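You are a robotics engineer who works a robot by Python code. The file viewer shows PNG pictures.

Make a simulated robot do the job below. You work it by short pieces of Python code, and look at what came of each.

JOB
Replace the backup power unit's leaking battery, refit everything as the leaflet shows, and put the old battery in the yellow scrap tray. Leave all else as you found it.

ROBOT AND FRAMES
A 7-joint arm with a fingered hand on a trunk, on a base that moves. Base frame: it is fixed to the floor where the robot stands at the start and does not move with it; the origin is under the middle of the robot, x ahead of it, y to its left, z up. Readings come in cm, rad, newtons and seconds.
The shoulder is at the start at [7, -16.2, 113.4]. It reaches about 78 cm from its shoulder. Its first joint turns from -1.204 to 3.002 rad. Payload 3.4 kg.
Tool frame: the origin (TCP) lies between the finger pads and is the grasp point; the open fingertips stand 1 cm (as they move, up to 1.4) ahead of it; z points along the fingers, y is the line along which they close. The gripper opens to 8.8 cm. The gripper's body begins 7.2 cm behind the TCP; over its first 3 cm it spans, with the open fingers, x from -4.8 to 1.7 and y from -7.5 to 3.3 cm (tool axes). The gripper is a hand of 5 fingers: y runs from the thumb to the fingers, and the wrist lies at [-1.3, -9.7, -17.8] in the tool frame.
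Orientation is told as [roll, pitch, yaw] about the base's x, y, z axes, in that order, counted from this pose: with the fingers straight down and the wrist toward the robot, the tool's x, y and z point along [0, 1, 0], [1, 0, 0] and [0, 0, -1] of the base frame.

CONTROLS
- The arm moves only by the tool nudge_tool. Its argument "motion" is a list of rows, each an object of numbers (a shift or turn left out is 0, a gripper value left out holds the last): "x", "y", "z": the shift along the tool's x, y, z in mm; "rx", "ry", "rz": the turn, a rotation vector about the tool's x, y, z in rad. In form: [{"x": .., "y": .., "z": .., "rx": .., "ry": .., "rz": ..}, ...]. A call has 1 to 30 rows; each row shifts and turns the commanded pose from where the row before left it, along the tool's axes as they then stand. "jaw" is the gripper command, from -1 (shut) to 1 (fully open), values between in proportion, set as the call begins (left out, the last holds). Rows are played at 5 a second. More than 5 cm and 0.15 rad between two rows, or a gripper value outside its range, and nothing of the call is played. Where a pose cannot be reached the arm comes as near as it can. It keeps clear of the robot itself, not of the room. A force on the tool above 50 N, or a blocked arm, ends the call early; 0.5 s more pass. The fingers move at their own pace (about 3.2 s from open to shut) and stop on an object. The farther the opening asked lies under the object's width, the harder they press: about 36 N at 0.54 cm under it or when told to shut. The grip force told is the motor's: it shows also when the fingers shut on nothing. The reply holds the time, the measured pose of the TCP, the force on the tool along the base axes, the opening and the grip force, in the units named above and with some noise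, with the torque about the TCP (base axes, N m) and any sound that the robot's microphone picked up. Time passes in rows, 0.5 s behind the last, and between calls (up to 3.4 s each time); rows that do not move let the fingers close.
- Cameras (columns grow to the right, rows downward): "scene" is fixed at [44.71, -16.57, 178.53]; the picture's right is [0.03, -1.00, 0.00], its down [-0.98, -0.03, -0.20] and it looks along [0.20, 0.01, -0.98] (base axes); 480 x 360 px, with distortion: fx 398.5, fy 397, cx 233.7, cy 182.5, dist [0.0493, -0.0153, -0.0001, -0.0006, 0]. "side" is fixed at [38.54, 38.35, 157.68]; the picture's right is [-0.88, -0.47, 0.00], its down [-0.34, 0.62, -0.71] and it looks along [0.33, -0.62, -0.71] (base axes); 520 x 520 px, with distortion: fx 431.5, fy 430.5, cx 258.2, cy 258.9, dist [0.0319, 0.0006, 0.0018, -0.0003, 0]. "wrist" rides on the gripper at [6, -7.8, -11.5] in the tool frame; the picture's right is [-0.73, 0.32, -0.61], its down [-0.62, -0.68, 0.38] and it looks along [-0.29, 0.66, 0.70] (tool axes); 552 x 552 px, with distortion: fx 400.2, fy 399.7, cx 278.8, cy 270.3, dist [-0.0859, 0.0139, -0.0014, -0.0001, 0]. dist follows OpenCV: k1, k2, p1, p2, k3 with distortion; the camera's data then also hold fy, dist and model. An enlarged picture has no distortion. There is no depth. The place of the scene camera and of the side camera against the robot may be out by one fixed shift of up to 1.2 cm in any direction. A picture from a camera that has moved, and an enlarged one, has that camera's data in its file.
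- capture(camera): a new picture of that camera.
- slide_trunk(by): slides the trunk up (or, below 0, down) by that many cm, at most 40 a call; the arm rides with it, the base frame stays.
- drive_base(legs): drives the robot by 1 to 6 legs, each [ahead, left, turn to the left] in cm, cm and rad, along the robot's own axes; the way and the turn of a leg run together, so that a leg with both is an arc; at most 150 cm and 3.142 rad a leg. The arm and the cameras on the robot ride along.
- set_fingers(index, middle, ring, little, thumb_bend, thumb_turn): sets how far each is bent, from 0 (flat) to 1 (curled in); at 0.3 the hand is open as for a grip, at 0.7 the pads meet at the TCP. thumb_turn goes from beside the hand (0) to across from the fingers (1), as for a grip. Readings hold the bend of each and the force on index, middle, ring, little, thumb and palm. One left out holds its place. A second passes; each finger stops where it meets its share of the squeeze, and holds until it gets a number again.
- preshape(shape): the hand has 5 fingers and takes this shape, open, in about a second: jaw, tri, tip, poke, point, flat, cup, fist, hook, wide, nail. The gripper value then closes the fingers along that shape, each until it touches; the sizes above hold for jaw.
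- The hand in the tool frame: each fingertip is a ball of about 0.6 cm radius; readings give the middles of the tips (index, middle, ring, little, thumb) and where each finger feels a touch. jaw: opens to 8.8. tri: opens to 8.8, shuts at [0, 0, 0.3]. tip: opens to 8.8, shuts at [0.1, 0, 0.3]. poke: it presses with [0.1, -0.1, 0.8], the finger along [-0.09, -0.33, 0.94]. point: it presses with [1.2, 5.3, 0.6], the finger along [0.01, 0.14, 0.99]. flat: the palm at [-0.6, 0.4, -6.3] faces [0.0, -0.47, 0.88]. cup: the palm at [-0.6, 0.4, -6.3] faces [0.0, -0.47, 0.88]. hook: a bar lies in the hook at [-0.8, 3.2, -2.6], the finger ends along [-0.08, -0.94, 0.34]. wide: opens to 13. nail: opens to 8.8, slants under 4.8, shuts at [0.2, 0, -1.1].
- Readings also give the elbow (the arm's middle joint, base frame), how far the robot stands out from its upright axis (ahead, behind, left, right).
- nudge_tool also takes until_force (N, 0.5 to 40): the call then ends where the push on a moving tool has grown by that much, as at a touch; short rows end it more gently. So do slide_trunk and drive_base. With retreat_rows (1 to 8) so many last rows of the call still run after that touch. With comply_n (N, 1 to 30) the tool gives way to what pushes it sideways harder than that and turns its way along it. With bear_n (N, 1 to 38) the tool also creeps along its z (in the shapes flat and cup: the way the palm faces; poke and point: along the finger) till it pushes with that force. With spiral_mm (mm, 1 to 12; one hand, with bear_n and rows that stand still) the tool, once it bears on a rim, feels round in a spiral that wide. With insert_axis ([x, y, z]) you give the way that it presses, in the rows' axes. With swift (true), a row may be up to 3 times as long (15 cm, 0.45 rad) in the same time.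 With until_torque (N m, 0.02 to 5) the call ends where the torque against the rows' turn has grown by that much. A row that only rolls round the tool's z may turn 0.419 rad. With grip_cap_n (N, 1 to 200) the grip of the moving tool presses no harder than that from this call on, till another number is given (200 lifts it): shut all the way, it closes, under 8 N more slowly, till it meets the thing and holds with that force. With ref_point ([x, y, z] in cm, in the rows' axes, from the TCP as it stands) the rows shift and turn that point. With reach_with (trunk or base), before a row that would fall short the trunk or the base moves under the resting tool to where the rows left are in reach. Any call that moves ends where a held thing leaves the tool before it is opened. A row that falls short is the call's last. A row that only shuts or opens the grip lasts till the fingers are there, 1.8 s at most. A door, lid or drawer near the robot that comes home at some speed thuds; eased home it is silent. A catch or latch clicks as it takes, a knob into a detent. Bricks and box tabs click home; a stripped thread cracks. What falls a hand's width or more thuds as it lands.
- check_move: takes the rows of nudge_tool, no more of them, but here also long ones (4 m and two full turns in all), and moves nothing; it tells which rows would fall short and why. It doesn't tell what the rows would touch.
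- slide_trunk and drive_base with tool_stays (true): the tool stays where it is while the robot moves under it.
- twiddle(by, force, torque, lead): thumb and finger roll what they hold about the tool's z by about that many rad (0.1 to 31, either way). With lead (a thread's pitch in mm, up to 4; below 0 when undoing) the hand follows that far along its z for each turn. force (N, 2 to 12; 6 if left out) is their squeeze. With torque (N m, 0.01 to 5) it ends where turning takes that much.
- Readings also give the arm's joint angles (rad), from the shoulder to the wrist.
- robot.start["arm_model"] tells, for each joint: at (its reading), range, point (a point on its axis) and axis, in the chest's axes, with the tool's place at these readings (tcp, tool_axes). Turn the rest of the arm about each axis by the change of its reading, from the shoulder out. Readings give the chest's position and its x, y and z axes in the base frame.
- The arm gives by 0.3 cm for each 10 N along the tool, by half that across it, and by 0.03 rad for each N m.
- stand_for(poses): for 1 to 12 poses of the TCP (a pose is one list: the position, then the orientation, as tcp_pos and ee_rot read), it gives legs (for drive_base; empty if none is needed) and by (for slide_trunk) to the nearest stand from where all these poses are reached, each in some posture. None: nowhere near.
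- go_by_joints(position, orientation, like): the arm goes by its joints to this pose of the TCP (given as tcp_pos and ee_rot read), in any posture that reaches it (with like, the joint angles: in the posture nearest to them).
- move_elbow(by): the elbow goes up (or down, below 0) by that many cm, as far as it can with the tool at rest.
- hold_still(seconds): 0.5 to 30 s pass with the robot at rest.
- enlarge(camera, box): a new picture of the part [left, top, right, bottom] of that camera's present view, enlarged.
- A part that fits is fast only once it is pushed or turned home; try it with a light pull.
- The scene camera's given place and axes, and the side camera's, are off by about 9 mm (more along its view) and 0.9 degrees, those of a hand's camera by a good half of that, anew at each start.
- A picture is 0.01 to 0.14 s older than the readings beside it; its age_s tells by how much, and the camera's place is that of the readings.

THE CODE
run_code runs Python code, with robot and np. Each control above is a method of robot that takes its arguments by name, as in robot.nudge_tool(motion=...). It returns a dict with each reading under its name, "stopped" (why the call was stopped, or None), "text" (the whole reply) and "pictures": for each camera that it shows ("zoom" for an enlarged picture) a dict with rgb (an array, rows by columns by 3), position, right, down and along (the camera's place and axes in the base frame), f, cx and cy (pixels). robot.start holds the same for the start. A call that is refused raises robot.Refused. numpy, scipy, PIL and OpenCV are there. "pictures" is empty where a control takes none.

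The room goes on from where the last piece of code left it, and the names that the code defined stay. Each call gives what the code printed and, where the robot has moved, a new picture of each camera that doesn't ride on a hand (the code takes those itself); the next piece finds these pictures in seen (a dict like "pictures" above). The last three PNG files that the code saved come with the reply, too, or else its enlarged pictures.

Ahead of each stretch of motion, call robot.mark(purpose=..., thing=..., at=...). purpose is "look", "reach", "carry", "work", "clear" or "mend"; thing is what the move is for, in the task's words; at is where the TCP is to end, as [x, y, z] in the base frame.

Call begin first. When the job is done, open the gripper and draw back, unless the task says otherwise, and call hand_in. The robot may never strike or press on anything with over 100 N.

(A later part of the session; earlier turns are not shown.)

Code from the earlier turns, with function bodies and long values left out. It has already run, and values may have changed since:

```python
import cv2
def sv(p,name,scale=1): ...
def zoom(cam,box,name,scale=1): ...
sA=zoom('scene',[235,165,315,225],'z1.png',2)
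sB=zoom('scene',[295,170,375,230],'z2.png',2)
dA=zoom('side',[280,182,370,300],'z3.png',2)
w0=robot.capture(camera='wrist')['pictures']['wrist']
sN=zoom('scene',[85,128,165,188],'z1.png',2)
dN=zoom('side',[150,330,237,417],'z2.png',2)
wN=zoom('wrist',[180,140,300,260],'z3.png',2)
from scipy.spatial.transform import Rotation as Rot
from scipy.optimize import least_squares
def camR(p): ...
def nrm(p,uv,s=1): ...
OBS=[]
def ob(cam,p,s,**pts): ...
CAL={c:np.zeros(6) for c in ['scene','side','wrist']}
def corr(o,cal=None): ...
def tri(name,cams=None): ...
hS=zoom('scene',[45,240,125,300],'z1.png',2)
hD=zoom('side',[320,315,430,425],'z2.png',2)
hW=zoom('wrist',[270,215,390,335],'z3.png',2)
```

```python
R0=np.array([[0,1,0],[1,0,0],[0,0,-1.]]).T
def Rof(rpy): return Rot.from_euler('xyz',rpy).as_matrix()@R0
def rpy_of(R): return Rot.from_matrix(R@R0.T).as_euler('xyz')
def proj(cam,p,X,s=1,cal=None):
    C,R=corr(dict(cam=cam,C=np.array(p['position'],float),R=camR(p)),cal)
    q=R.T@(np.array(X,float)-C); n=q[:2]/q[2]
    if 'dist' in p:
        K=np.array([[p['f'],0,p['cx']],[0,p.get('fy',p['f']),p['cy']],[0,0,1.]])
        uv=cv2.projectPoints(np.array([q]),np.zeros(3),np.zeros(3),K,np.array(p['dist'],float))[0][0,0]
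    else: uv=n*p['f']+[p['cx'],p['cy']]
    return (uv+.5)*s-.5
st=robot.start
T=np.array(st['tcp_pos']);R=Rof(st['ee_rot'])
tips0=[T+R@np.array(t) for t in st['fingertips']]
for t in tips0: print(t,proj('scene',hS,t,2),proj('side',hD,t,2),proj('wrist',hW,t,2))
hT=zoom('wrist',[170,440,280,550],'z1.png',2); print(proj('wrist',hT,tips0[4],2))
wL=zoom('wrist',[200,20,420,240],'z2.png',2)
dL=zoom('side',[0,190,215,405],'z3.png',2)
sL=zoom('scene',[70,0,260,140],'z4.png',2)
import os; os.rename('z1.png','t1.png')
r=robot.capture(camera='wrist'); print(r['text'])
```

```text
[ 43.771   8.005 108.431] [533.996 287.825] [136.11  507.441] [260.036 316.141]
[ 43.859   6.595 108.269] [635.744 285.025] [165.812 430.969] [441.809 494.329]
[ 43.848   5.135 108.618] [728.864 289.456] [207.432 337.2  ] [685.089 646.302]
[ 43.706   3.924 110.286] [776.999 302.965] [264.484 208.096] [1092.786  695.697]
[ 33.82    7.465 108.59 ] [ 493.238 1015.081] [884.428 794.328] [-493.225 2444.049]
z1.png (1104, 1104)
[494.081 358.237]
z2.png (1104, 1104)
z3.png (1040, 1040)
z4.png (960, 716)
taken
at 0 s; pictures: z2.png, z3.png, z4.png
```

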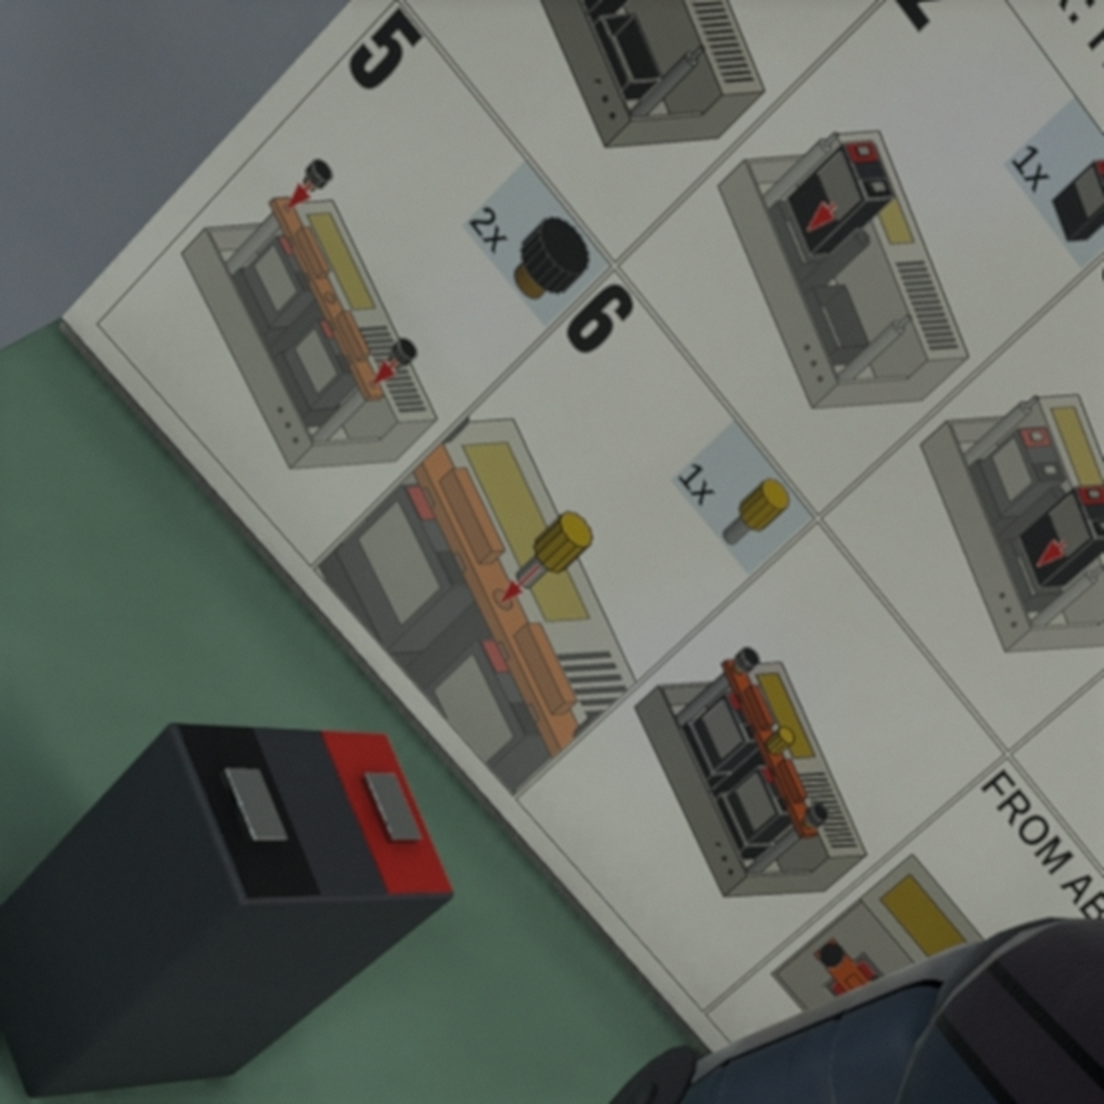

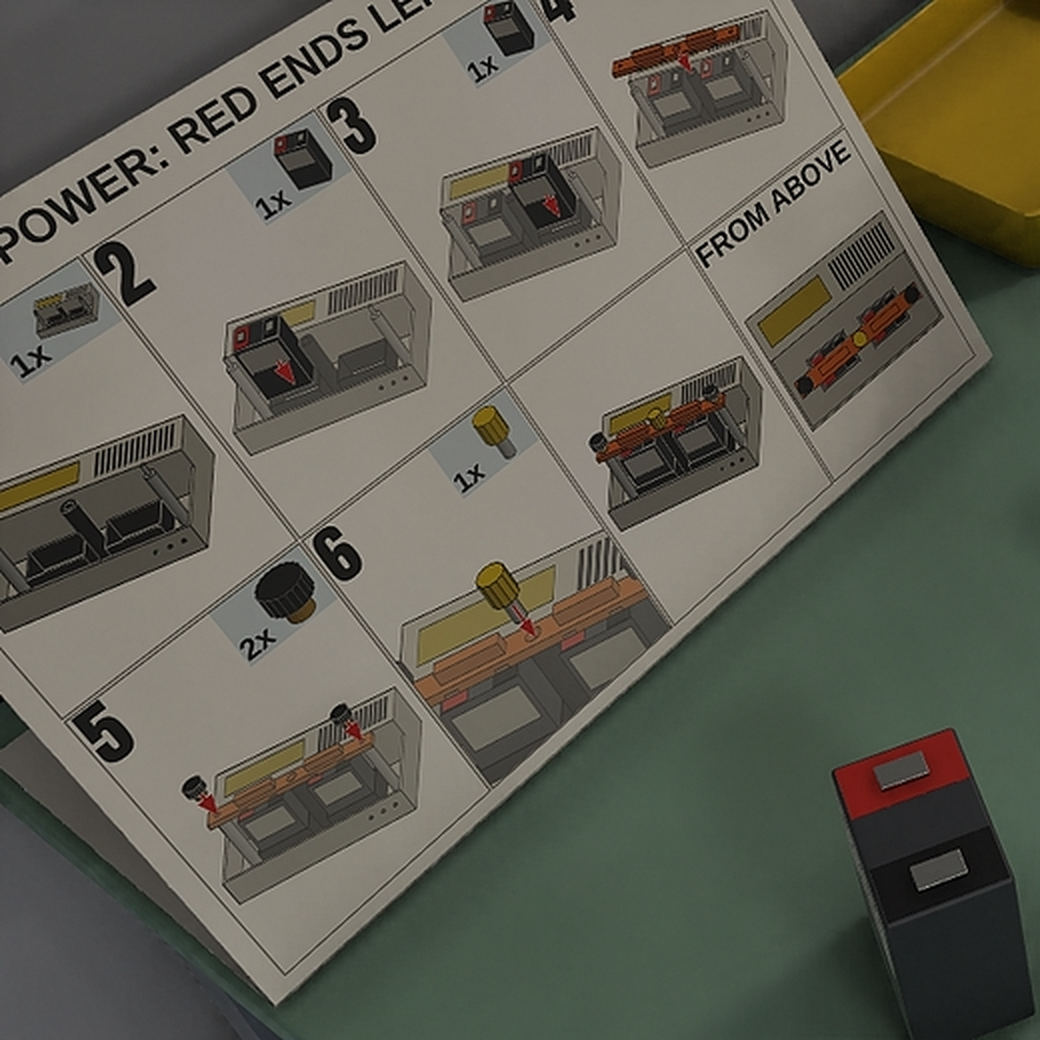

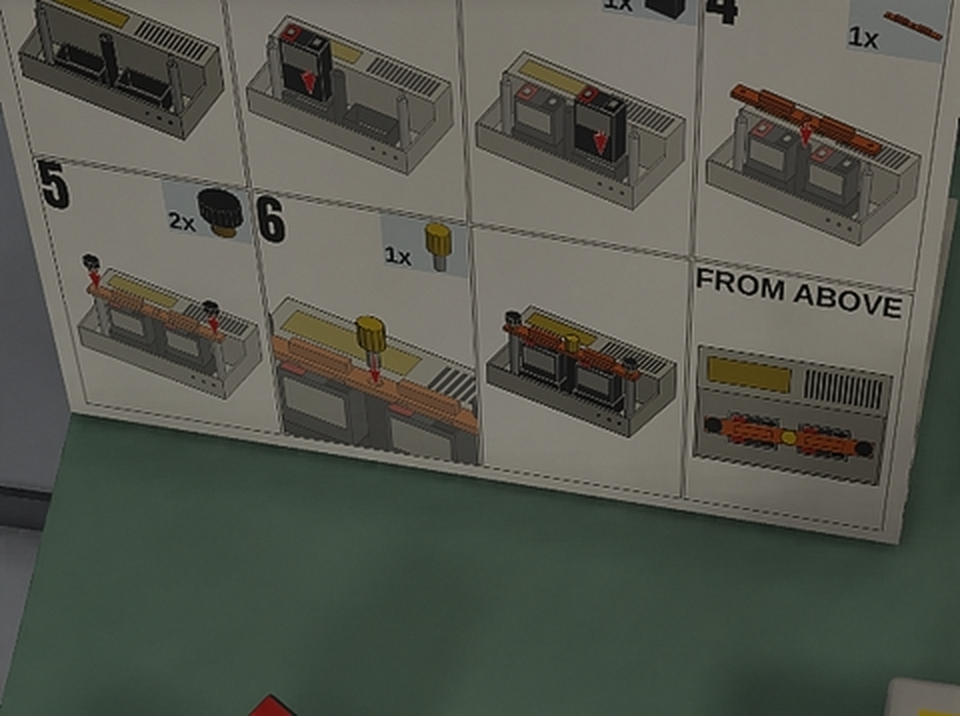

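View /workdir/runs/start0/t1.png

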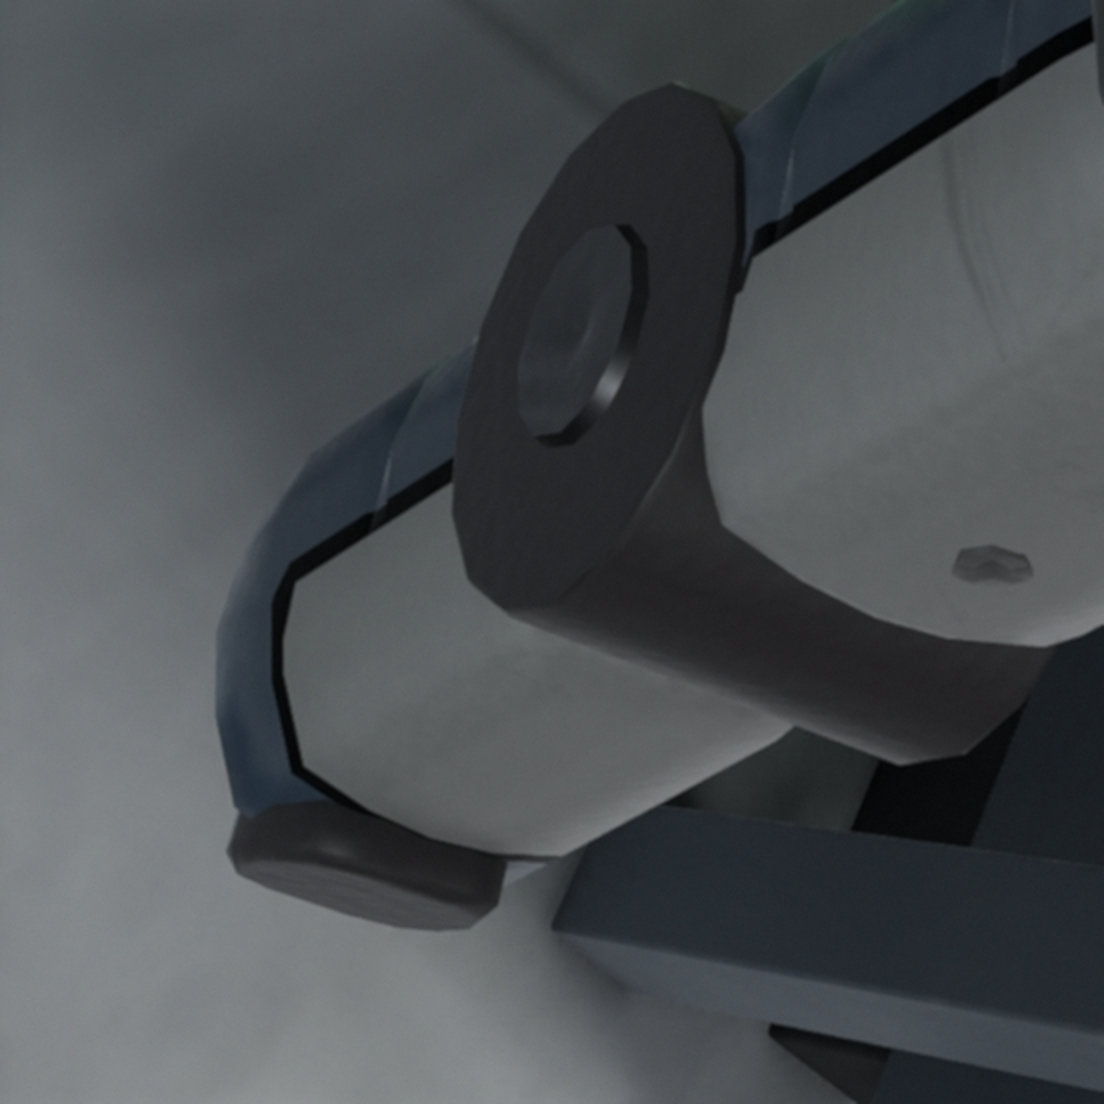

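```python
ob('wrist',wL,2,L0=(97,324),L1=(615,267),L2=(818,520),L3=(1008,755),L4=(706,1012),L5=(315,566),L6=(519,795),L7=(398,4))
ob('side',dL,2,L0=(286,973),L1=(302,539),L2=(505,384),L3=(686,248),L4=(833,481),L5=(492,786),L6=(673,625),L7=(66,719),L8=(974,355),L9=(843,129))
ob('scene',sL,2,L0=(86,402),L1=(251,189),L2=(471,225),L3=(692,259),L4=(683,497),L6=(481,465),L7=(34,154),L8=(883,530),L9=(912,293))
ob('wrist',hW,2,t_i=(248,487),t_m=(442,668),t_r=(676,803),hPIP=(533,245),hDIP=(290,358))
ob('wrist',hT,2,t_t=(428,657),hIP=(577,331))
ob('side',hD,2,t_i=(130,489),t_t=(897,797),hPIP=(228,444),hDIP=(157,490),hIP=(863,756),hs1=(650,172),hs2=(712,21),hs3=(220,181),hs4=(291,162))
ob('scene',hS,2,hs1=(111,696),hs2=(316,707),hs3=(397,290),hs4=(358,353))
KNOWN={'t_i':(tips0[0],.06),'t_m':(tips0[1],.06),'t_r':(tips0[2],.06),'t_t':(tips0[4],.06)}
SAMEZ=[['nutL','nutR'],['nR1','nR2','nR3','nR4','nB1','nB2','nB3','nB4'],['b1R1','b1R2','b2R1','b2R2'],['L0','L5','L6','L4','L8'],['L7','L1','L2','L3','L9'],['barFL','barBL','barFR']]
EXTRA=[]
POSE={}
def BA(verbose=True):
    global CAL,P
    names=[n for n in dict.fromkeys(o['name'] for o in OBS) if n in KNOWN or len({tuple(np.round(o['C'],0)) for o in OBS if o['name']==n})>1]
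    O=[o for o in OBS if o['name'] in names]
    X0=np.array([KNOWN[n][0] if n in KNOWN else tri(n)[0] for n in names])
    cams=list(CAL); idx={n:i for i,n in enumerate(names)}
    pk=list(dict.fromkeys(tuple(np.round(o['C'],3)) for o in O if o['cam']=='wrist'))
    oi=np.array([idx[o['name']] for o in O]); ci=np.array([cams.index(o['cam']) for o in O])
    pi=np.array([pk.index(tuple(np.round(o['C'],3))) if o['cam']=='wrist' else len(pk) for o in O])
    Cs=np.array([o['C'] for o in O]);Rs=np.array([o['R'] for o in O]);Ns=np.array([o['n'] for o in O])
    sig=np.array([max(1.5/o['f'],4e-4)*o.get('w',1) for o in O])
    def res(x):
        E=x[:18].reshape(3,6); Q=np.vstack([x[18:18+6*len(pk)].reshape(-1,6),np.zeros(6)]); X=x[18+6*len(pk):].reshape(-1,3)
        e=E[ci]+Q[pi]
        q=np.einsum('nji,nj->ni',Rs,X[oi]-Cs)-e[:,:3]
        q=Rot.from_rotvec(e[:,3:]).inv().apply(q)
        r=[((q[:,:2]/q[:,2:]-Ns)/sig[:,None]).ravel()]
        r.append((E/np.array([[.9]*3+[.012]*3]*2+[[.4]*3+[.007]*3])).ravel())
        r.append((Q[:-1]/np.array([.03]*3+[.001]*3)).ravel())
        for n,(p,s) in KNOWN.items():
            if n in idx: r.append((X[idx[n]]-p)/s)
        for g in SAMEZ:
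            z=np.array([X[idx[n],2] for n in g if n in idx])
            if len(z): r.append((z-z.mean())/.03)
        D={n:X[i] for n,i in idx.items()}
        for f in EXTRA: r.append(np.atleast_1d(f(D)))
        return np.concatenate(r)
    s=least_squares(res,np.r_[np.concatenate([CAL[c] for c in cams]),np.zeros(6*len(pk)),X0.ravel()],loss='soft_l1',f_scale=2,x_scale='jac')
    for i,c in enumerate(cams): CAL[c]=s.x[6*i:6*i+6]
    P={n:s.x[18+6*len(pk):].reshape(-1,3)[i] for n,i in idx.items()}
    cov=np.linalg.pinv(s.jac.T@s.jac); sd=np.sqrt(np.diag(cov))[18+6*len(pk):].reshape(-1,3)
    global SD; SD={n:sd[i] for n,i in idx.items()}
    rr=res(s.x)[:2*len(O)].reshape(-1,2)
    print('cost',s.cost,'rms',np.sqrt((rr**2).mean()))
    for c in cams: print(c,CAL[c][:3],np.degrees(CAL[c][3:]))
    for o,r in zip(O,rr):
        if np.abs(r).max()>3: print('  out',o['cam'],o['name'],r)
    if verbose:
        for n in (names if verbose is True else verbose): print(n,P[n],SD[n])
BA()
```

```text
cost 36.8729599399687 rms 0.5992262372865215
scene [ 0.453 -0.207  1.316] [-0.181  0.166 -0.69 ]
side [0.389 0.408 0.984] [-0.117 -0.198 -0.131]
wrist [ 0.035 -0.801  0.156] [ 0.074  0.122 -0.277]
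  out side barFL [1.207 3.253]
  out side t_t [-0.155 -4.105]
nR1 [71.224  8.075 92.317] [0.258 0.147 0.193]
nR2 [68.511  4.618 92.323] [0.239 0.14  0.191]
nR3 [66.789  5.984 92.323] [0.225 0.13  0.189]
nR4 [69.495  9.42  92.327] [0.245 0.14  0.192]
nB3 [65.073  7.329 92.317] [0.212 0.122 0.188]
nB4 [67.755 10.762 92.33 ] [0.232 0.133 0.19 ]
nB2 [63.352  8.691 92.312] [0.199 0.114 0.187]
nB1 [66.017 12.115 92.326] [0.219 0.127 0.189]
nutL [ 60.928 -20.408  97.041] [0.227 0.252 0.183]
pin [ 59.835 -31.593  97.16 ] [0.258 0.333 0.189]
barFL [ 59.754 -18.93   94.529] [0.22  0.241 0.199]
barBL [ 62.31  -19.155  94.492] [0.235 0.246 0.196]
b1R1 [ 58.469 -22.788  93.327] [0.226 0.268 0.198]
b1R2 [ 58.253 -24.972  93.331] [0.232 0.284 0.199]
lab1a [ 58.257 -23.064  92.452] [0.227 0.27  0.206]
lab1b [ 58.243 -23.039  88.578] [0.234 0.273 0.232]
lab1c [ 57.651 -28.97   92.483] [0.244 0.314 0.212]
nutR [ 58.648 -42.621  97.056] [0.295 0.419 0.187]
barFR [ 57.207 -43.899  94.497] [0.297 0.43  0.2  ]
b2R1 [ 57.352 -33.293  93.331] [0.258 0.346 0.2  ]
b2R2 [ 57.176 -35.478  93.325] [0.265 0.363 0.2  ]
L0 [88.586 21.215 83.631] [0.409 0.249 0.298]
L1 [93.99  10.512 94.766] [0.431 0.25  0.248]
L2 [92.78   0.586 94.754] [0.424 0.252 0.248]
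L3 [91.559 -9.358 94.757] [0.424 0.276 0.247]
L4 [85.035 -8.556 83.623] [0.391 0.256 0.297]
L5 [87.467 11.314 83.641] [0.4   0.226 0.298]
L6 [86.262  1.402 83.644] [0.391 0.228 0.297]
L7 [95.184 20.354 94.736] [0.444 0.27  0.249]
L8 [ 83.827 -18.46   83.629] [0.398 0.303 0.298]
L9 [ 90.376 -19.159  94.753] [0.431 0.318 0.248]
t_i [ 43.787   7.984 108.406] [0.047 0.04  0.047]
t_m [ 43.849   6.526 108.295] [0.048 0.042 0.048]
t_r [ 43.886   5.156 108.641] [0.049 0.043 0.047]
hPIP [ 42.585   8.82  111.657] [0.054 0.044 0.054]
hDIP [ 43.337   8.64  109.639] [0.056 0.043 0.055]
t_t [ 33.757   7.531 108.57 ] [0.06  0.054 0.057]
hIP [ 34.374   8.288 110.102] [0.06  0.064 0.086]
hs1 [ 39.025   7.696 118.5  ] [0.061 0.087 0.113]
hs2 [ 39.006   5.265 118.467] [0.061 0.093 0.115]
hs3 [ 43.805   6.656 113.75 ] [0.058 0.077 0.1  ]
hs4 [ 43.013   6.69  114.738] [0.056 0.079 0.101]
at 0 s; pictures: none, as the robot has not moved
```

```python
def onz(cam,p,uv,z,s=1):
    C,R=corr(dict(cam=cam,C=np.array(p['position'],float),R=camR(p))); d=R@np.r_[nrm(p,uv,s),1]
    return C+d*(z-C[2])/d[2]
S0=robot.start['pictures']['scene'];D0=robot.start['pictures']['side']
ob('scene',sN,2,nb2=(522,640)); ob('side',dN,2,nb2=(781,834)); ob('wrist',wN,2,nb2=(216,913))
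print(tri('nb2'))
for n,uv in dict(tFL=(51,221),tFR=(431,279),tBL=(84,82),tBR=(443,53),unitFL=(235,218),unitFR=(355,236),leafR=(249,107),base=(180,312)).items(): print(n,onz('scene',S0,uv,82.3))
for n,uv in dict(a=(281,39),b=(361,48),c=(357,108),d=(274,99)).items(): print('tray',onz('scene',S0,uv,86.3))
for n,uv in dict(b=(213,176),c=(259,193),d=(214,231)).items(): print('tray',onz('side',D0,uv,86.3))
ob('scene',sB,2,hFR=(858,105)); ob('side',dA,2,hFR=(533,156)); print(tri('hFR'))
ob('scene',sB,2,pk=(502,571),pk2=(100,511)); ob('side',dA,2,pk=(726,473),pk2=(598,636)); print(tri('pk'),tri('pk2'))
OBS[:]=[o for o in OBS if o['name'] not in('hFR','pk','pk2','nb2')]
AM=robot.start['arm_model']; qa=np.array(AM['at']); AP=np.array(AM['point']); AX=np.array(AM['axis']); AX/=np.linalg.norm(AX,axis=1)[:,None]; RG=np.array(AM['range'])
def FK(q):
    R=np.eye(3);t=np.zeros(3);pts=[]
    for i in range(7):
        pts.append(R@AP[i]+t)
        Ri=Rot.from_rotvec(AX[i]*(q[i]-qa[i])).as_matrix()
        t=R@(AP[i]-Ri@AP[i])+t; R=R@Ri
    return R@np.array(AM['tcp'])+t,R@np.array(AM['tool_axes']).T,pts
def IK(pos,yaw,base=(0,0,0),h=113.5,q0=None,tries=8):
    Rb=Rot.from_euler('z',base[2]).as_matrix(); p=Rb.T@(np.array(pos)-[base[0],base[1],h]); Rt=Rb.T@Rof([0,0,yaw])
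    mid=RG.mean(1);hw=(RG[:,1]-RG[:,0])/2;best=None
    rng=np.random.default_rng(0)
    for k in range(tries):
        q=np.clip(qa if q0 is None else q0,RG[:,0]+.01,RG[:,1]-.01) if k==0 else mid+hw*rng.uniform(-.8,.8,7)
        def f(q):
            a,b,_=FK(q); return np.r_[(a-p),30*Rot.from_matrix(b@Rt.T).as_rotvec(),.1*((q-mid)/hw)**4]
        s=least_squares(f,q,bounds=(RG[:,0],RG[:,1]),max_nfev=60)
        if best is None or s.cost<best.cost: best=s
    return best.x,np.linalg.norm(best.fun[:6]),np.min(np.minimum(best.x-RG[:,0],RG[:,1]-best.x))
print(IK([59.8,-31.6,96],-.1),IK([58.6,-42.6,96],-.1),IK([61,-20.4,96],-.1),sep='\n')
for poses in ([[67.3,8.4,90.5,0,0,-2.23],[59.3,-36.8,91.5,0,0,-.1]],[[67.3,8.4,90.5,0,0,.907],[59.3,-36.8,91.5,0,0,3.04]],[[67.3,8.4,90.5,0,0,-2.23]],[[59.3,-36.8,91.5,0,0,3.04]],[[67.3,8.4,90.5,0,0,.907]],[[67.3,8.4,90.5,0,0,-.66]]):
    print(robot.stand_for(poses=poses))
```

```text
(array([63.111,  8.691, 82.527]), [0.011320071929273093, 0.020090109403129677, 0.02026632868683106])
tFL [52.804 25.901 82.3  ]
tFR [ 43.574 -62.947  82.3  ]
tBL [88.288 22.354 82.3  ]
tBR [100.564 -68.694  82.3  ]
unitFL [ 55.449 -17.341  82.3  ]
unitFR [ 52.539 -45.821  82.3  ]
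leafR [ 83.743 -19.591  82.3  ]
base [33.497 -5.856 82.3  ]
tray [100.417 -26.747  86.3  ]
tray [ 98.824 -46.572  86.3  ]
tray [ 83.037 -45.467  86.3  ]
tray [ 84.458 -25.458  86.3  ]
tray [ 98.778 -46.62   86.3  ]
tray [ 83.49  -45.774  86.3  ]
tray [ 85.831 -26.862  86.3  ]
(array([ 64.612, -46.062,  90.726]), [0.03863654652545651, 0.03863654652548645])
(array([ 56.12 , -40.407,  86.768]), [0.010637344359397144, 0.010637344359417506]) (array([ 56.876, -32.707,  86.833]), [0.017960090502529943, 0.017960090502531296])
(array([ 1.664,  1.022, -1.702,  1.489,  1.231, -0.992,  0.689]), np.float64(0.00010714762122016469), np.float64(0.42193258187561267))
(array([ 1.574,  1.135, -1.567,  1.243,  1.417, -0.948,  0.258]), np.float64(8.069086491267359e-05), np.float64(0.46582859790987263))
(array([ 1.756,  0.794, -1.848,  1.567,  1.152, -1.037,  1.036]), np.float64(0.00014101792416586347), np.float64(0.37676221382042097))
{'stopped': None, 'text': 'legs: [[30.0, 7.5, 0.0]]\nby: 0.0', 'legs': [[30.0, 7.5, 0.0]], 'by': 0.0, 'pictures': {}}
{'stopped': None, 'text': 'legs: [[22.5, 0.0, 0.0]]\nby: 0.0', 'legs': [[22.5, 0.0, 0.0]], 'by': 0.0, 'pictures': {}}
{'stopped': None, 'text': 'legs: [[30.0, 7.5, 0.0]]\nby: 0.0', 'legs': [[30.0, 7.5, 0.0]], 'by': 0.0, 'pictures': {}}
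{'stopped': None, 'text': 'legs: [[22.5, 0.0, 0.0]]\nby: 0.0', 'legs': [[22.5, 0.0, 0.0]], 'by': 0.0, 'pictures': {}}
{'stopped': None, 'text': 'legs: [[15.0, 0.0, 0.0]]\nby: 0.0', 'legs': [[15.0, 0.0, 0.0]], 'by': 0.0, 'pictures': {}}
{'stopped': None, 'text': 'legs: [[15.0, 7.5, 0.0]]\nby: 0.0', 'legs': [[15.0, 7.5, 0.0]], 'by': 0.0, 'pictures': {}}
at 0 s; pictures: scene, side
```

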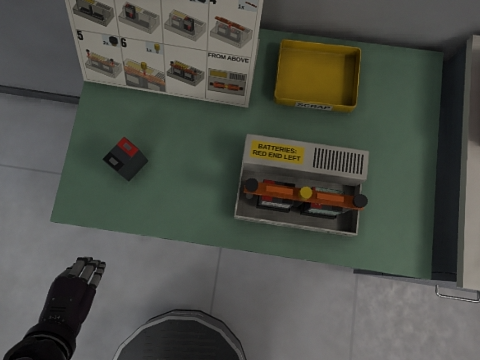

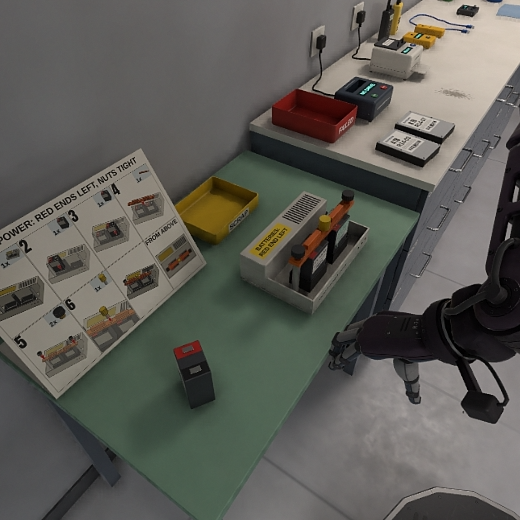

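```python
import time
def rod(a,t):
    K=np.array([[0,-a[2],a[1]],[a[2],0,-a[0]],[-a[1],a[0],0]]); return np.eye(3)+np.sin(t)*K+(1-np.cos(t))*K@K
TA=np.array(AM['tool_axes']).T; TC=np.array(AM['tcp'])
def FKJ(q):
    R=np.eye(3);t=np.zeros(3);pts=[];ax=[]
    for i in range(7):
        pts.append(R@AP[i]+t);ax.append(R@AX[i])
        Ri=rod(AX[i],q[i]-qa[i]); t=R@(AP[i]-Ri@AP[i])+t; R=R@Ri
    p=R@TC+t; pts=np.array(pts);ax=np.array(ax)
    return p,R@TA,pts,np.vstack([np.cross(ax,p-pts).T,30*ax.T])
mid=RG.mean(1);hw=(RG[:,1]-RG[:,0])/2
def IK(pos,yaw,base=(0,0,0),h=113.5,q0=None,tries=4):
    Rb=rod([0,0,1],base[2]); p=Rb.T@(np.array(pos)-[base[0],base[1],h]); Rt=Rb.T@Rof([0,0,yaw]);best=None
    rng=np.random.default_rng(0)
    def f(q):
        a,b,_,_=FKJ(q); return np.r_[(a-p),30*Rot.from_matrix(b@Rt.T).as_rotvec(),.3*((q-mid)/hw)**4]
    def J(q): return np.vstack([FKJ(q)[3],np.diag(1.2*((q-mid)/hw)**3/hw)])
    for k in range(tries):
        q=np.clip(np.array([1.66,1.02,-1.7,1.49,1.23,-.99,.69]) if q0 is None else q0,RG[:,0]+.01,RG[:,1]-.01) if k==0 else mid+hw*rng.uniform(-.8,.8,7)
        s=least_squares(f,q,J,bounds=(RG[:,0],RG[:,1]),max_nfev=40)
        if best is None or s.cost<best.cost-1e-4: best=s
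    return best.x,round(float(np.linalg.norm(best.fun[:6])),2),round(float(np.min(np.minimum(best.x-RG[:,0],RG[:,1]-best.x))),2)
t0=time.time()
for base in [(20,0,0),(21,10,0),(22,20,0),(20,0,.6),(21,10,.6),(20,0,1.2),(19,-10,.6)]:
  for h in (115,130,143):
    out=[]
    for pos,yaw in (([67.3,8.4,91],-2.23),([59.3,-36.8,92],3.04),([59.3,-36.8,104],3.04),([67.3,8.4,91],.907),([59.3,-36.8,92],-.1),([61,-20.4,96],-.1),([89,-36,92],-.1)):
        q,e,m=IK(pos,yaw,base,h,tries=3); out.append(m if e<.1 else -e)
    print(base,h,out)
print(time.time()-t0)
```

```text
(20, 0, 0) 115 [-6.1, -6.29, -13.63, 0.51, 0.32, 0.05, 0.54]
(20, 0, 0) 130 [-5.91, 0.0, -4.46, 0.57, 0.56, 0.23, -2.1]
(20, 0, 0) 143 [-7.25, -0.25, 0.01, 0.56, 0.99, 0.42, -7.45]
(21, 10, 0) 115 [-3.55, -9.32, -17.83, 0.5, 0.62, 0.16, -2.14]
(21, 10, 0) 130 [-2.96, -1.14, -7.24, 0.63, 0.86, 0.34, -5.03]
(21, 10, 0) 143 [-2.81, -3.11, -0.95, 0.85, 1.17, 0.72, -10.18]
(22, 20, 0) 115 [-2.67, -9.82, -5.83, 0.44, 0.75, 0.4, -6.31]
(22, 20, 0) 130 [-2.38, -3.86, -8.31, 0.7, 0.74, 0.56, -9.13]
(22, 20, 0) 143 [0.0, -7.24, -3.86, 0.97, 0.46, 0.93, -14.04]
(20, 0, 0.6) 115 [-0.44, 0.24, 0.01, 0.25, 0.28, -2.96, 0.72]
(20, 0, 0.6) 130 [0.04, 0.26, 0.28, 0.52, 0.58, 0.09, 0.63]
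(20, 0, 0.6) 143 [0.01, 0.24, 0.24, 0.88, 0.62, 0.44, -4.11]
(21, 10, 0.6) 115 [0.04, 0.12, -1.23, 0.15, 0.39, 0.11, 0.27]
(21, 10, 0.6) 130 [0.09, 0.09, 0.15, 0.43, 0.5, 0.3, -2.85]
(21, 10, 0.6) 143 [0.16, -2.22, 0.09, 0.88, 0.66, 0.36, -8.04]
(20, 0, 1.2) 115 [0.12, 0.09, -0.45, 0.08, -3.72, 0.08, 0.33]
(20, 0, 1.2) 130 [0.05, 0.2, 0.06, 0.37, 0.09, 0.07, -1.78]
(20, 0, 1.2) 143 [0.25, -1.45, 0.2, 0.78, 0.33, 0.16, -7.01]
(19, -10, 0.6) 115 [-4.74, 0.26, 0.0, 0.41, 0.03, -5.12, 0.57]
(19, -10, 0.6) 130 [-1.64, 0.21, 0.31, 0.53, 0.31, 0.01, 0.92]
(19, -10, 0.6) 143 [-4.69, 0.31, 0.13, 0.79, 0.47, 0.2, -1.42]
5.739145278930664
at 0 s; pictures: none, as the robot has not moved
```

```python
def RT(yaw,tilt=0): return Rof([0,0,yaw])@rod([0,1,0],tilt)
def IK(pos,Rw,base=(0,0,0),h=113.5,q0=None,tries=4):
    Rb=rod([0,0,1],base[2]); p=Rb.T@(np.array(pos)-[base[0],base[1],h]); Rt=Rb.T@Rw;best=None
    rng=np.random.default_rng(0)
    def f(q):
        a,b,_,_=FKJ(q); return np.r_[(a-p),30*Rot.from_matrix(b@Rt.T).as_rotvec(),.3*((q-mid)/hw)**4]
    def J(q): return np.vstack([FKJ(q)[3],np.diag(1.2*((q-mid)/hw)**3/hw)])
    for k in range(tries):
        q=np.clip(np.array([1.66,1.02,-1.7,1.49,1.23,-.99,.69]) if q0 is None else q0,RG[:,0]+.01,RG[:,1]-.01) if k==0 else mid+hw*rng.uniform(-.8,.8,7)
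        s=least_squares(f,q,J,bounds=(RG[:,0],RG[:,1]),max_nfev=40)
        if best is None or s.cost<best.cost-1e-4: best=s
    return best.x,round(float(np.linalg.norm(best.fun[:6])),2),round(float(np.min(np.minimum(best.x-RG[:,0],RG[:,1]-best.x))),2)
def track(path,base,h,q0=None):
    q=q0;out=[]
    for pos,Rw in path:
        q,e,m=IK(pos,Rw,base,h,q,tries=1); out.append(m if e<.1 else -e)
    return out,q
NB=np.array([67.3,8.4,90.5]);PK=np.array([59.3,-36.8,91.5]);up=np.array([0,0,13.])
res=[]
for base in [(20,0,0),(21,10,0),(20,0,.3),(21,7,.3),(21,14,.3),(20,0,.6),(21,7,.6),(21,14,.6),(19,-7,.6),(20,0,.85),(21,7,.85)]:
  for h in (118,126,134,142):
    o1,_=track([([61,-20.4,96],RT(-.1))],base,h);o2,_=track([([89,-34,92],RT(-.2))],base,h)
    row=[]
    for tilt in (0,.4):
        path=[(PK,RT(-.1,tilt))]+[(PK+up+(NB-PK)*a,RT(-.1-2.13*a,tilt)) for a in (0,.25,.5,.75)]+[(NB+up*.4,RT(-2.23,tilt)),(NB,RT(-2.23,tilt))]
        o,q=track(path,base,h); row.append(min(o))
    for tilt in (0,-.4):
        path=[(NB,RT(.907,tilt))]+[(NB+up+(PK-NB)*a,RT(.907+2.13*a,tilt)) for a in (.25,.5,.75,1)]+[(PK,RT(3.04,tilt))]
        o,q=track(path,base,h); row.append(min(o))
    print(base,h,'nutL',o1,'tray',o2,'A0,A.4,B0,B.4',row)
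```

```text
(20, 0, 0) 118 nutL [0.06] tray [0.56] A0,A.4,B0,B.4 [-25.95, -30.58, -12.15, -12.19]
(20, 0, 0) 126 nutL [0.16] tray [-0.14] A0,A.4,B0,B.4 [-6.12, -13.23, -7.22, -7.78]
(20, 0, 0) 134 nutL [0.27] tray [-2.67] A0,A.4,B0,B.4 [-5.94, -12.29, -2.44, -6.3]
(20, 0, 0) 142 nutL [0.4] tray [-6.19] A0,A.4,B0,B.4 [-7.08, -11.11, -1.87, -8.15]
(21, 10, 0) 118 nutL [0.17] tray [-1.21] A0,A.4,B0,B.4 [-18.6, -23.85, -16.08, -17.28]
(21, 10, 0) 126 nutL [0.27] tray [-2.72] A0,A.4,B0,B.4 [-3.6, -12.25, -10.38, -13.09]
(21, 10, 0) 134 nutL [0.44] tray [-5.2] A0,A.4,B0,B.4 [-3.06, -11.02, -5.14, -11.42]
(21, 10, 0) 142 nutL [0.68] tray [-8.6] A0,A.4,B0,B.4 [-2.64, -10.15, -6.11, -13.06]
(20, 0, 0.3) 118 nutL [-1.66] tray [0.58] A0,A.4,B0,B.4 [-17.51, -24.2, -19.09, -9.04]
(20, 0, 0.3) 126 nutL [0.04] tray [0.71] A0,A.4,B0,B.4 [-20.05, -15.11, -12.57, -6.89]
(20, 0, 0.3) 134 nutL [0.23] tray [0.26] A0,A.4,B0,B.4 [-23.81, -12.9, -5.65, -6.42]
(20, 0, 0.3) 142 nutL [0.44] tray [-3.59] A0,A.4,B0,B.4 [-3.48, -33.34, -1.06, -8.18]
(21, 7, 0.3) 118 nutL [0.02] tray [0.61] A0,A.4,B0,B.4 [-12.89, -20.47, -6.3, -12.75]
(21, 7, 0.3) 126 nutL [0.13] tray [0.5] A0,A.4,B0,B.4 [-15.51, -22.46, -3.79, -10.73]
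(21, 7, 0.3) 134 nutL [0.31] tray [-1.82] A0,A.4,B0,B.4 [-19.58, -13.25, -5.63, -10.15]
(21, 7, 0.3) 142 nutL [0.56] tray [-5.34] A0,A.4,B0,B.4 [-3.82, -3.77, -4.28, -11.76]
(21, 14, 0.3) 118 nutL [0.21] tray [-1.05] A0,A.4,B0,B.4 [-8.55, -16.94, -9.66, -16.69]
(21, 14, 0.3) 126 nutL [0.3] tray [-2.54] A0,A.4,B0,B.4 [-11.27, -18.77, -7.44, -14.84]
(21, 14, 0.3) 134 nutL [0.47] tray [-5.0] A0,A.4,B0,B.4 [-15.8, -12.97, -6.49, -14.28]
(21, 14, 0.3) 142 nutL [0.71] tray [-8.38] A0,A.4,B0,B.4 [-21.51, -5.39, -8.22, -14.08]
(20, 0, 0.6) 118 nutL [-2.68] tray [0.76] A0,A.4,B0,B.4 [-17.25, -25.17, -4.28, -10.66]
(20, 0, 0.6) 126 nutL [0.0] tray [0.92] A0,A.4,B0,B.4 [-12.06, -22.89, -1.54, -0.74]
(20, 0, 0.6) 134 nutL [0.2] tray [0.59] A0,A.4,B0,B.4 [-16.17, -22.87, 0.0, 0.02]
(20, 0, 0.6) 142 nutL [0.42] tray [-2.47] A0,A.4,B0,B.4 [-5.39, -5.45, -1.79, -1.4]
(21, 7, 0.6) 118 nutL [0.03] tray [0.82] A0,A.4,B0,B.4 [-13.47, -21.23, -7.43, -14.55]
(21, 7, 0.6) 126 nutL [0.14] tray [0.63] A0,A.4,B0,B.4 [-9.77, -18.67, -4.99, -3.08]
(21, 7, 0.6) 134 nutL [0.32] tray [-1.19] A0,A.4,B0,B.4 [-12.74, -19.78, -4.49, -2.24]
(21, 7, 0.6) 142 nutL [0.31] tray [-4.71] A0,A.4,B0,B.4 [-18.78, -6.47, -0.47, -4.39]
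(21, 14, 0.6) 118 nutL [0.09] tray [-0.86] A0,A.4,B0,B.4 [-10.09, -17.08, -10.99, -8.15]
(21, 14, 0.6) 126 nutL [0.3] tray [-2.34] A0,A.4,B0,B.4 [-5.81, -14.41, -0.16, -6.16]
(21, 14, 0.6) 134 nutL [0.25] tray [-4.79] A0,A.4,B0,B.4 [-9.91, -16.85, -1.06, -9.99]
(21, 14, 0.6) 142 nutL [0.0] tray [-8.16] A0,A.4,B0,B.4 [-16.62, -25.88, -4.14, -14.87]
(19, -7, 0.6) 118 nutL [-4.44] tray [0.61] A0,A.4,B0,B.4 [-13.92, -28.93, -1.47, -6.85]
(19, -7, 0.6) 126 nutL [-1.67] tray [0.79] A0,A.4,B0,B.4 [-16.22, -26.98, 0.07, -4.55]
(19, -7, 0.6) 134 nutL [0.14] tray [0.83] A0,A.4,B0,B.4 [-20.06, -14.31, 0.14, 0.15]
(19, -7, 0.6) 142 nutL [0.28] tray [-0.91] A0,A.4,B0,B.4 [-4.17, -7.68, 0.05, 0.12]
(20, 0, 0.85) 118 nutL [-1.67] tray [0.7] A0,A.4,B0,B.4 [-8.42, -21.09, -5.76, -12.7]
(20, 0, 0.85) 126 nutL [0.04] tray [0.46] A0,A.4,B0,B.4 [-5.96, -18.22, 0.24, -1.46]
(20, 0, 0.85) 134 nutL [0.23] tray [0.52] A0,A.4,B0,B.4 [-10.77, -17.72, 0.35, -0.34]
(20, 0, 0.85) 142 nutL [0.13] tray [-2.8] A0,A.4,B0,B.4 [-8.78, -22.36, 0.28, -2.5]
(21, 7, 0.85) 118 nutL [0.0] tray [0.56] A0,A.4,B0,B.4 [-9.4, -16.89, -0.91, -6.2]
(21, 7, 0.85) 126 nutL [0.19] tray [-1.42] A0,A.4,B0,B.4 [-4.18, -13.75, 0.12, -4.02]
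(21, 7, 0.85) 134 nutL [0.04] tray [-1.98] A0,A.4,B0,B.4 [-8.47, -15.24, 0.22, -3.62]
(21, 7, 0.85) 142 nutL [-2.14] tray [-5.45] A0,A.4,B0,B.4 [-12.44, -28.25, -1.65, -5.79]
at 0 s; pictures: none, as the robot has not moved
```

```python
from scipy.spatial.transform import Slerp
LAST=robot.start; LOG=[]
def upd(r,show=True):
    global LAST
    if 'tcp_pos' in r: LAST=r
    LOG.append(r)
    if show:
        skip=('elbow','trunk travel','stands out','chest','shape','robot x')
        print(' | '.join(l for l in r['text'].split('\n') if not l.startswith(skip)))
    return r
def cur(): return np.array(LAST['tcp_pos'],float),Rof(LAST['ee_rot'])
def jw(w): return float(np.clip(w/4.4-1,-1,1))
def plan(wps,step=4.0,rstep=.12,blend=3.,start=None,ease=True):
    p0,Ra=start or cur(); Ps=[p0];Rs=[Ra]
    for p,R in wps: Ps.append(np.array(p,float));Rs.append(Rs[-1] if R is None else R)
    Ps=np.array(Ps)
    L=[max(np.linalg.norm(Ps[i+1]-Ps[i])/step,Rot.from_matrix(Rs[i].T@Rs[i+1]).magnitude()/rstep,1e-3) for i in range(len(wps))]
    S=np.r_[0,np.cumsum(L)]; sl=Slerp(S,Rot.from_matrix(np.array(Rs)))
    lin=lambda s: np.array([np.interp(s,S,Ps[:,k]) for k in range(3)])
    def pos(s):
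        for i in range(1,len(S)-1):
            a=min(blend/step,L[i-1]/2);b=min(blend/step,L[i]/2)
            if S[i]-a<s<S[i]+b:
                u=(s-S[i]+a)/(2*a) if s<S[i] else .5+(s-S[i])/(2*b)
                return (1-u)**2*lin(S[i]-a)+2*u*(1-u)*Ps[i]+u*u*lin(S[i]+b)
        return lin(s)
    n=int(np.ceil(S[-1]+(2 if ease else 0)))
    v=np.array([min(1,(i+1)/3,(n-i)/3) if ease else 1 for i in range(n)]); ss=np.minimum(np.cumsum(v)/v.sum()*S[-1],S[-1])
    rows=[];p,R=p0,Ra
    for s in ss:
        p2,R2=pos(s),sl(s).as_matrix(); d=R.T@(p2-p)*10; w=Rot.from_matrix(R.T@R2).as_rotvec()
        rows.append(dict(zip(('x','y','z','rx','ry','rz'),map(float,np.r_[d,w]))));p,R=p2,R2
    return rows
def go(wps,step=4.0,rstep=.12,blend=3.,still=0,ease=True,show=True,**kw):
    rows=plan(wps,step,rstep,blend,ease=ease)+[{'x':0}]*still
    assert len(rows)<=30,len(rows)
    return upd(robot.nudge_tool(motion=rows,**kw),show)
def chk(wps,**k): print(robot.check_move(motion=plan(wps,**k))['text'])
YU=-.102; RU=RT(YU)
chk([([59.8,-31.5,101.5],RU)])
robot.mark(purpose='reach',thing='yellow plug',at=[59.8,-31.5,96.7])
upd(robot.preshape(shape='tri'))
r=go([([57.5,-26.5,104.5],RU),([59.8,-31.5,101.0],RU)],jaw=jw(4.8))
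print(r['pictures'].keys())
w1=robot.capture(camera='wrist')['pictures']['wrist']; sv(w1,'w1.png',2)
d1=zoom('side',[280,165,370,255],'z2.png',2)
```

```text
every row is in reach
fingertips at the last pose, as now bent (base frame): [[64.6, -31.5, 101.3], [64.6, -32.9, 101.2], [64.4, -34.3, 101.5], [64.1, -35.6, 103.1], [54.7, -31.0, 101.4]]
time: 0.9 | tcp_pos: [38.83, 7.49, 108.63] | ee_rot: [0.003, 0.001, -0.001] | force: [0.7, 0.7, -0.1] | wrist_torque: [0.0, -0.03, -0.01] | width: 8.65 | grip_force: 0.1 | bend: [0.31, 0.3, 0.92, 0.92, 0.3, 0.97] | finger forces: [0.0, 0.0, 0.0, 0.0, 0.0, 0.0] | fingertips: [[0.75, 4.82, 0.23], [-0.64, 4.97, 0.27], [-2.15, -0.6, -4.25], [-3.11, -0.7, -4.67], [-0.02, -5.05, 0.06]] | joint angles: [2.347, 0.171, -1.803, 2.08, 1.583, -1.326, 1.895]
time: 5.0 | tcp_pos: [59.76, -31.53, 101.29] | ee_rot: [0.0, 0.003, -0.103] | force: [-0.8, -1.2, -1.1] | wrist_torque: [0.0, 0.0, -0.01] | width: 4.73 | grip_force: 0.1 | bend: [0.48, 0.49, 0.95, 0.96, 0.49, 1.0] | finger forces: [0.0, 0.0, 0.2, 0.0, 0.0, 0.0] | fingertips: [[0.69, 3.02, 0.28], [-0.71, 3.02, 0.33], [-2.13, -0.62, -4.59], [-3.06, -0.7, -5.13], [-0.06, -3.11, 0.23]] | joint angles: [2.072, 0.951, -2.142, 1.484, 1.471, -0.918, 0.689] | joints allow a turn about the tool's z of: [1.222, -1.222]
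dict_keys([])
z2.png (1040, 1040)
at 5 s; pictures: scene, side, w1.png, z2.png
```

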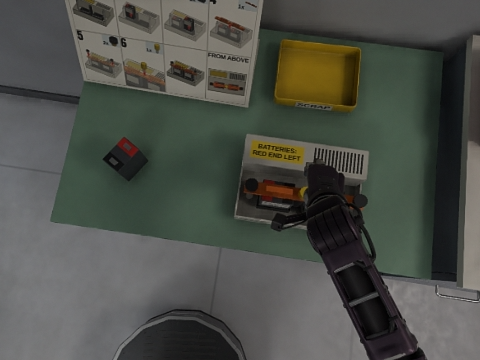

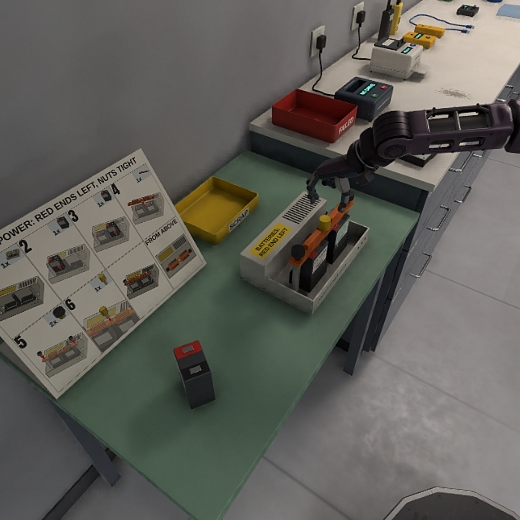

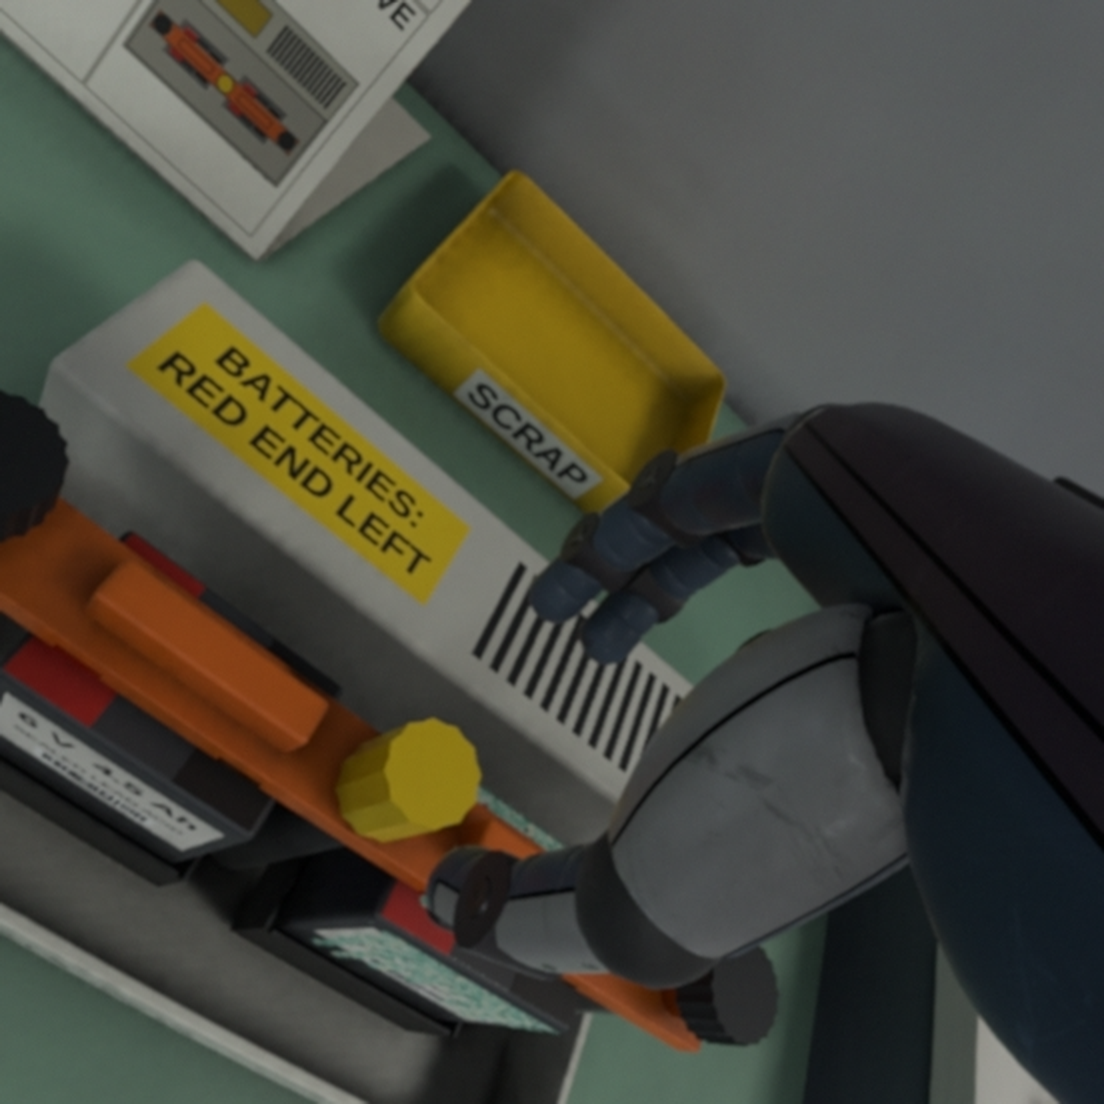

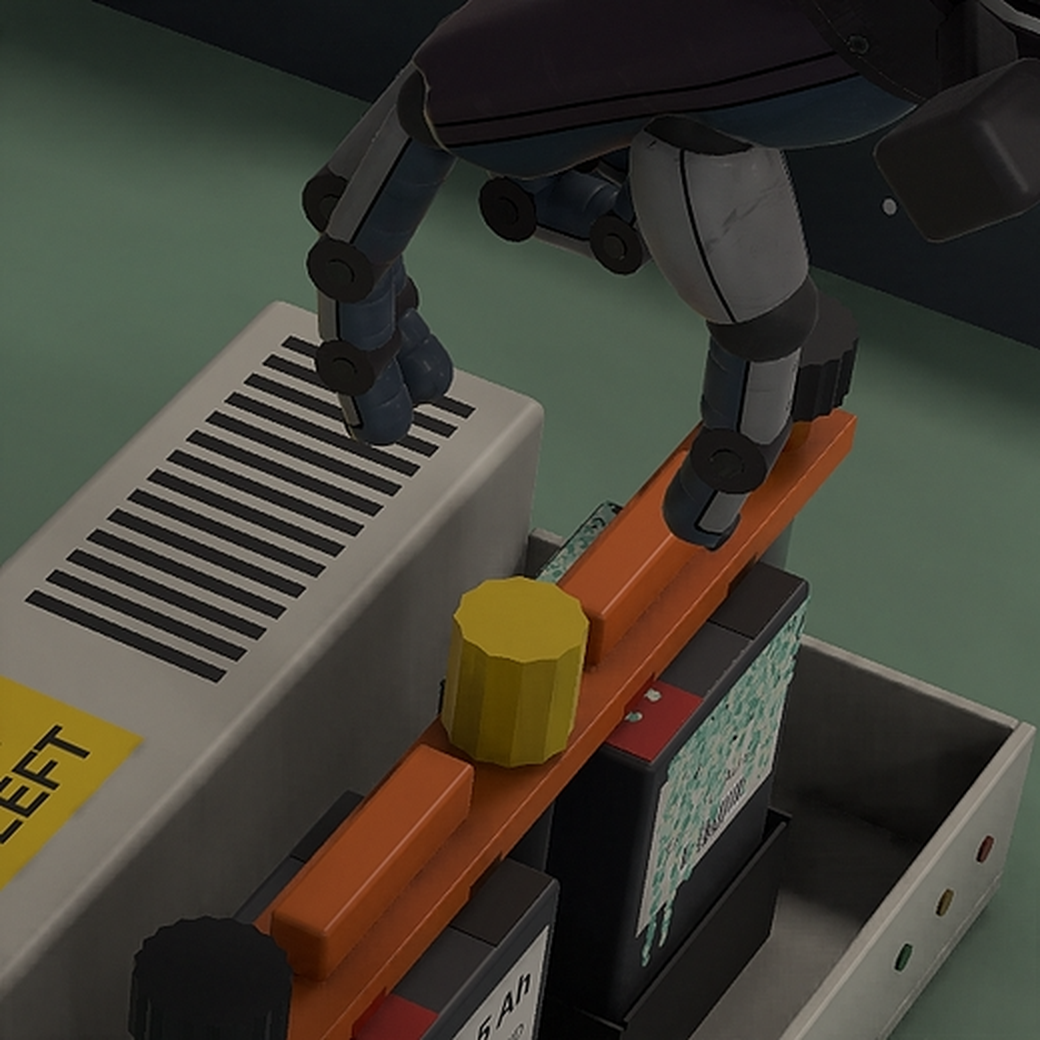

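```python
wA=zoom('wrist',[0,140,300,440],'z1.png',2)
wB=zoom('wrist',[150,300,400,550],'z2.png',2)
sC=zoom('scene',[235,130,335,205],'z3.png',2)
print(w1['position'],wA['position'],wB['position'])
r=robot.capture(camera='wrist'); print(r.keys())
for n in ['pin','nutR','b1R1','b1R2','b2R1','barFR','lab1c']: print(n,proj('wrist',wA,P[n],2),proj('wrist',wB,P[n],2))
T,R=cur(); tips1=[T+R@np.array(t) for t in LAST['fingertips']]
for t in tips1: print(t,proj('side',d1,t,2),proj('wrist',w1,t,2))
```

```text
z1.png (1104, 1104)
z2.png (1104, 1104)
z3.png (960, 716)
[ 52.55 -24.83 112.82] [ 52.55 -24.83 112.82] [ 52.55 -24.83 112.82]
dict_keys(['stopped', 'text', 'taken', 'pictures'])
pin [818.247 876.461] [317.592 354.732]
nutR [1377.231 1281.039] [984.354 837.318]
b1R1 [ 10.992 703.283] [-645.31   148.164]
b1R2 [179.465 806.741] [-444.354  271.57 ]
b2R1 [ 716.589 1144.225] [196.333 674.124]
barFR [1296.372 1404.075] [887.905 984.076]
lab1c [ 428.463 1000.269] [-147.346  502.411]
[ 62.834 -31.154 101.001] [378.963 418.291] [562.099 597.279]
[ 62.69  -32.547 100.951] [416.21  381.636] [607.568 637.473]
[ 58.938 -33.586 105.882] [664.066 185.41 ] [819.274 778.269]
[ 58.764 -34.503 106.422] [696.341 135.694] [886.261 808.536]
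[ 56.66  -31.27  101.069] [702.372 513.479] [476.626 893.311]
at 5 s; pictures: z1.png, z2.png, z3.png
```

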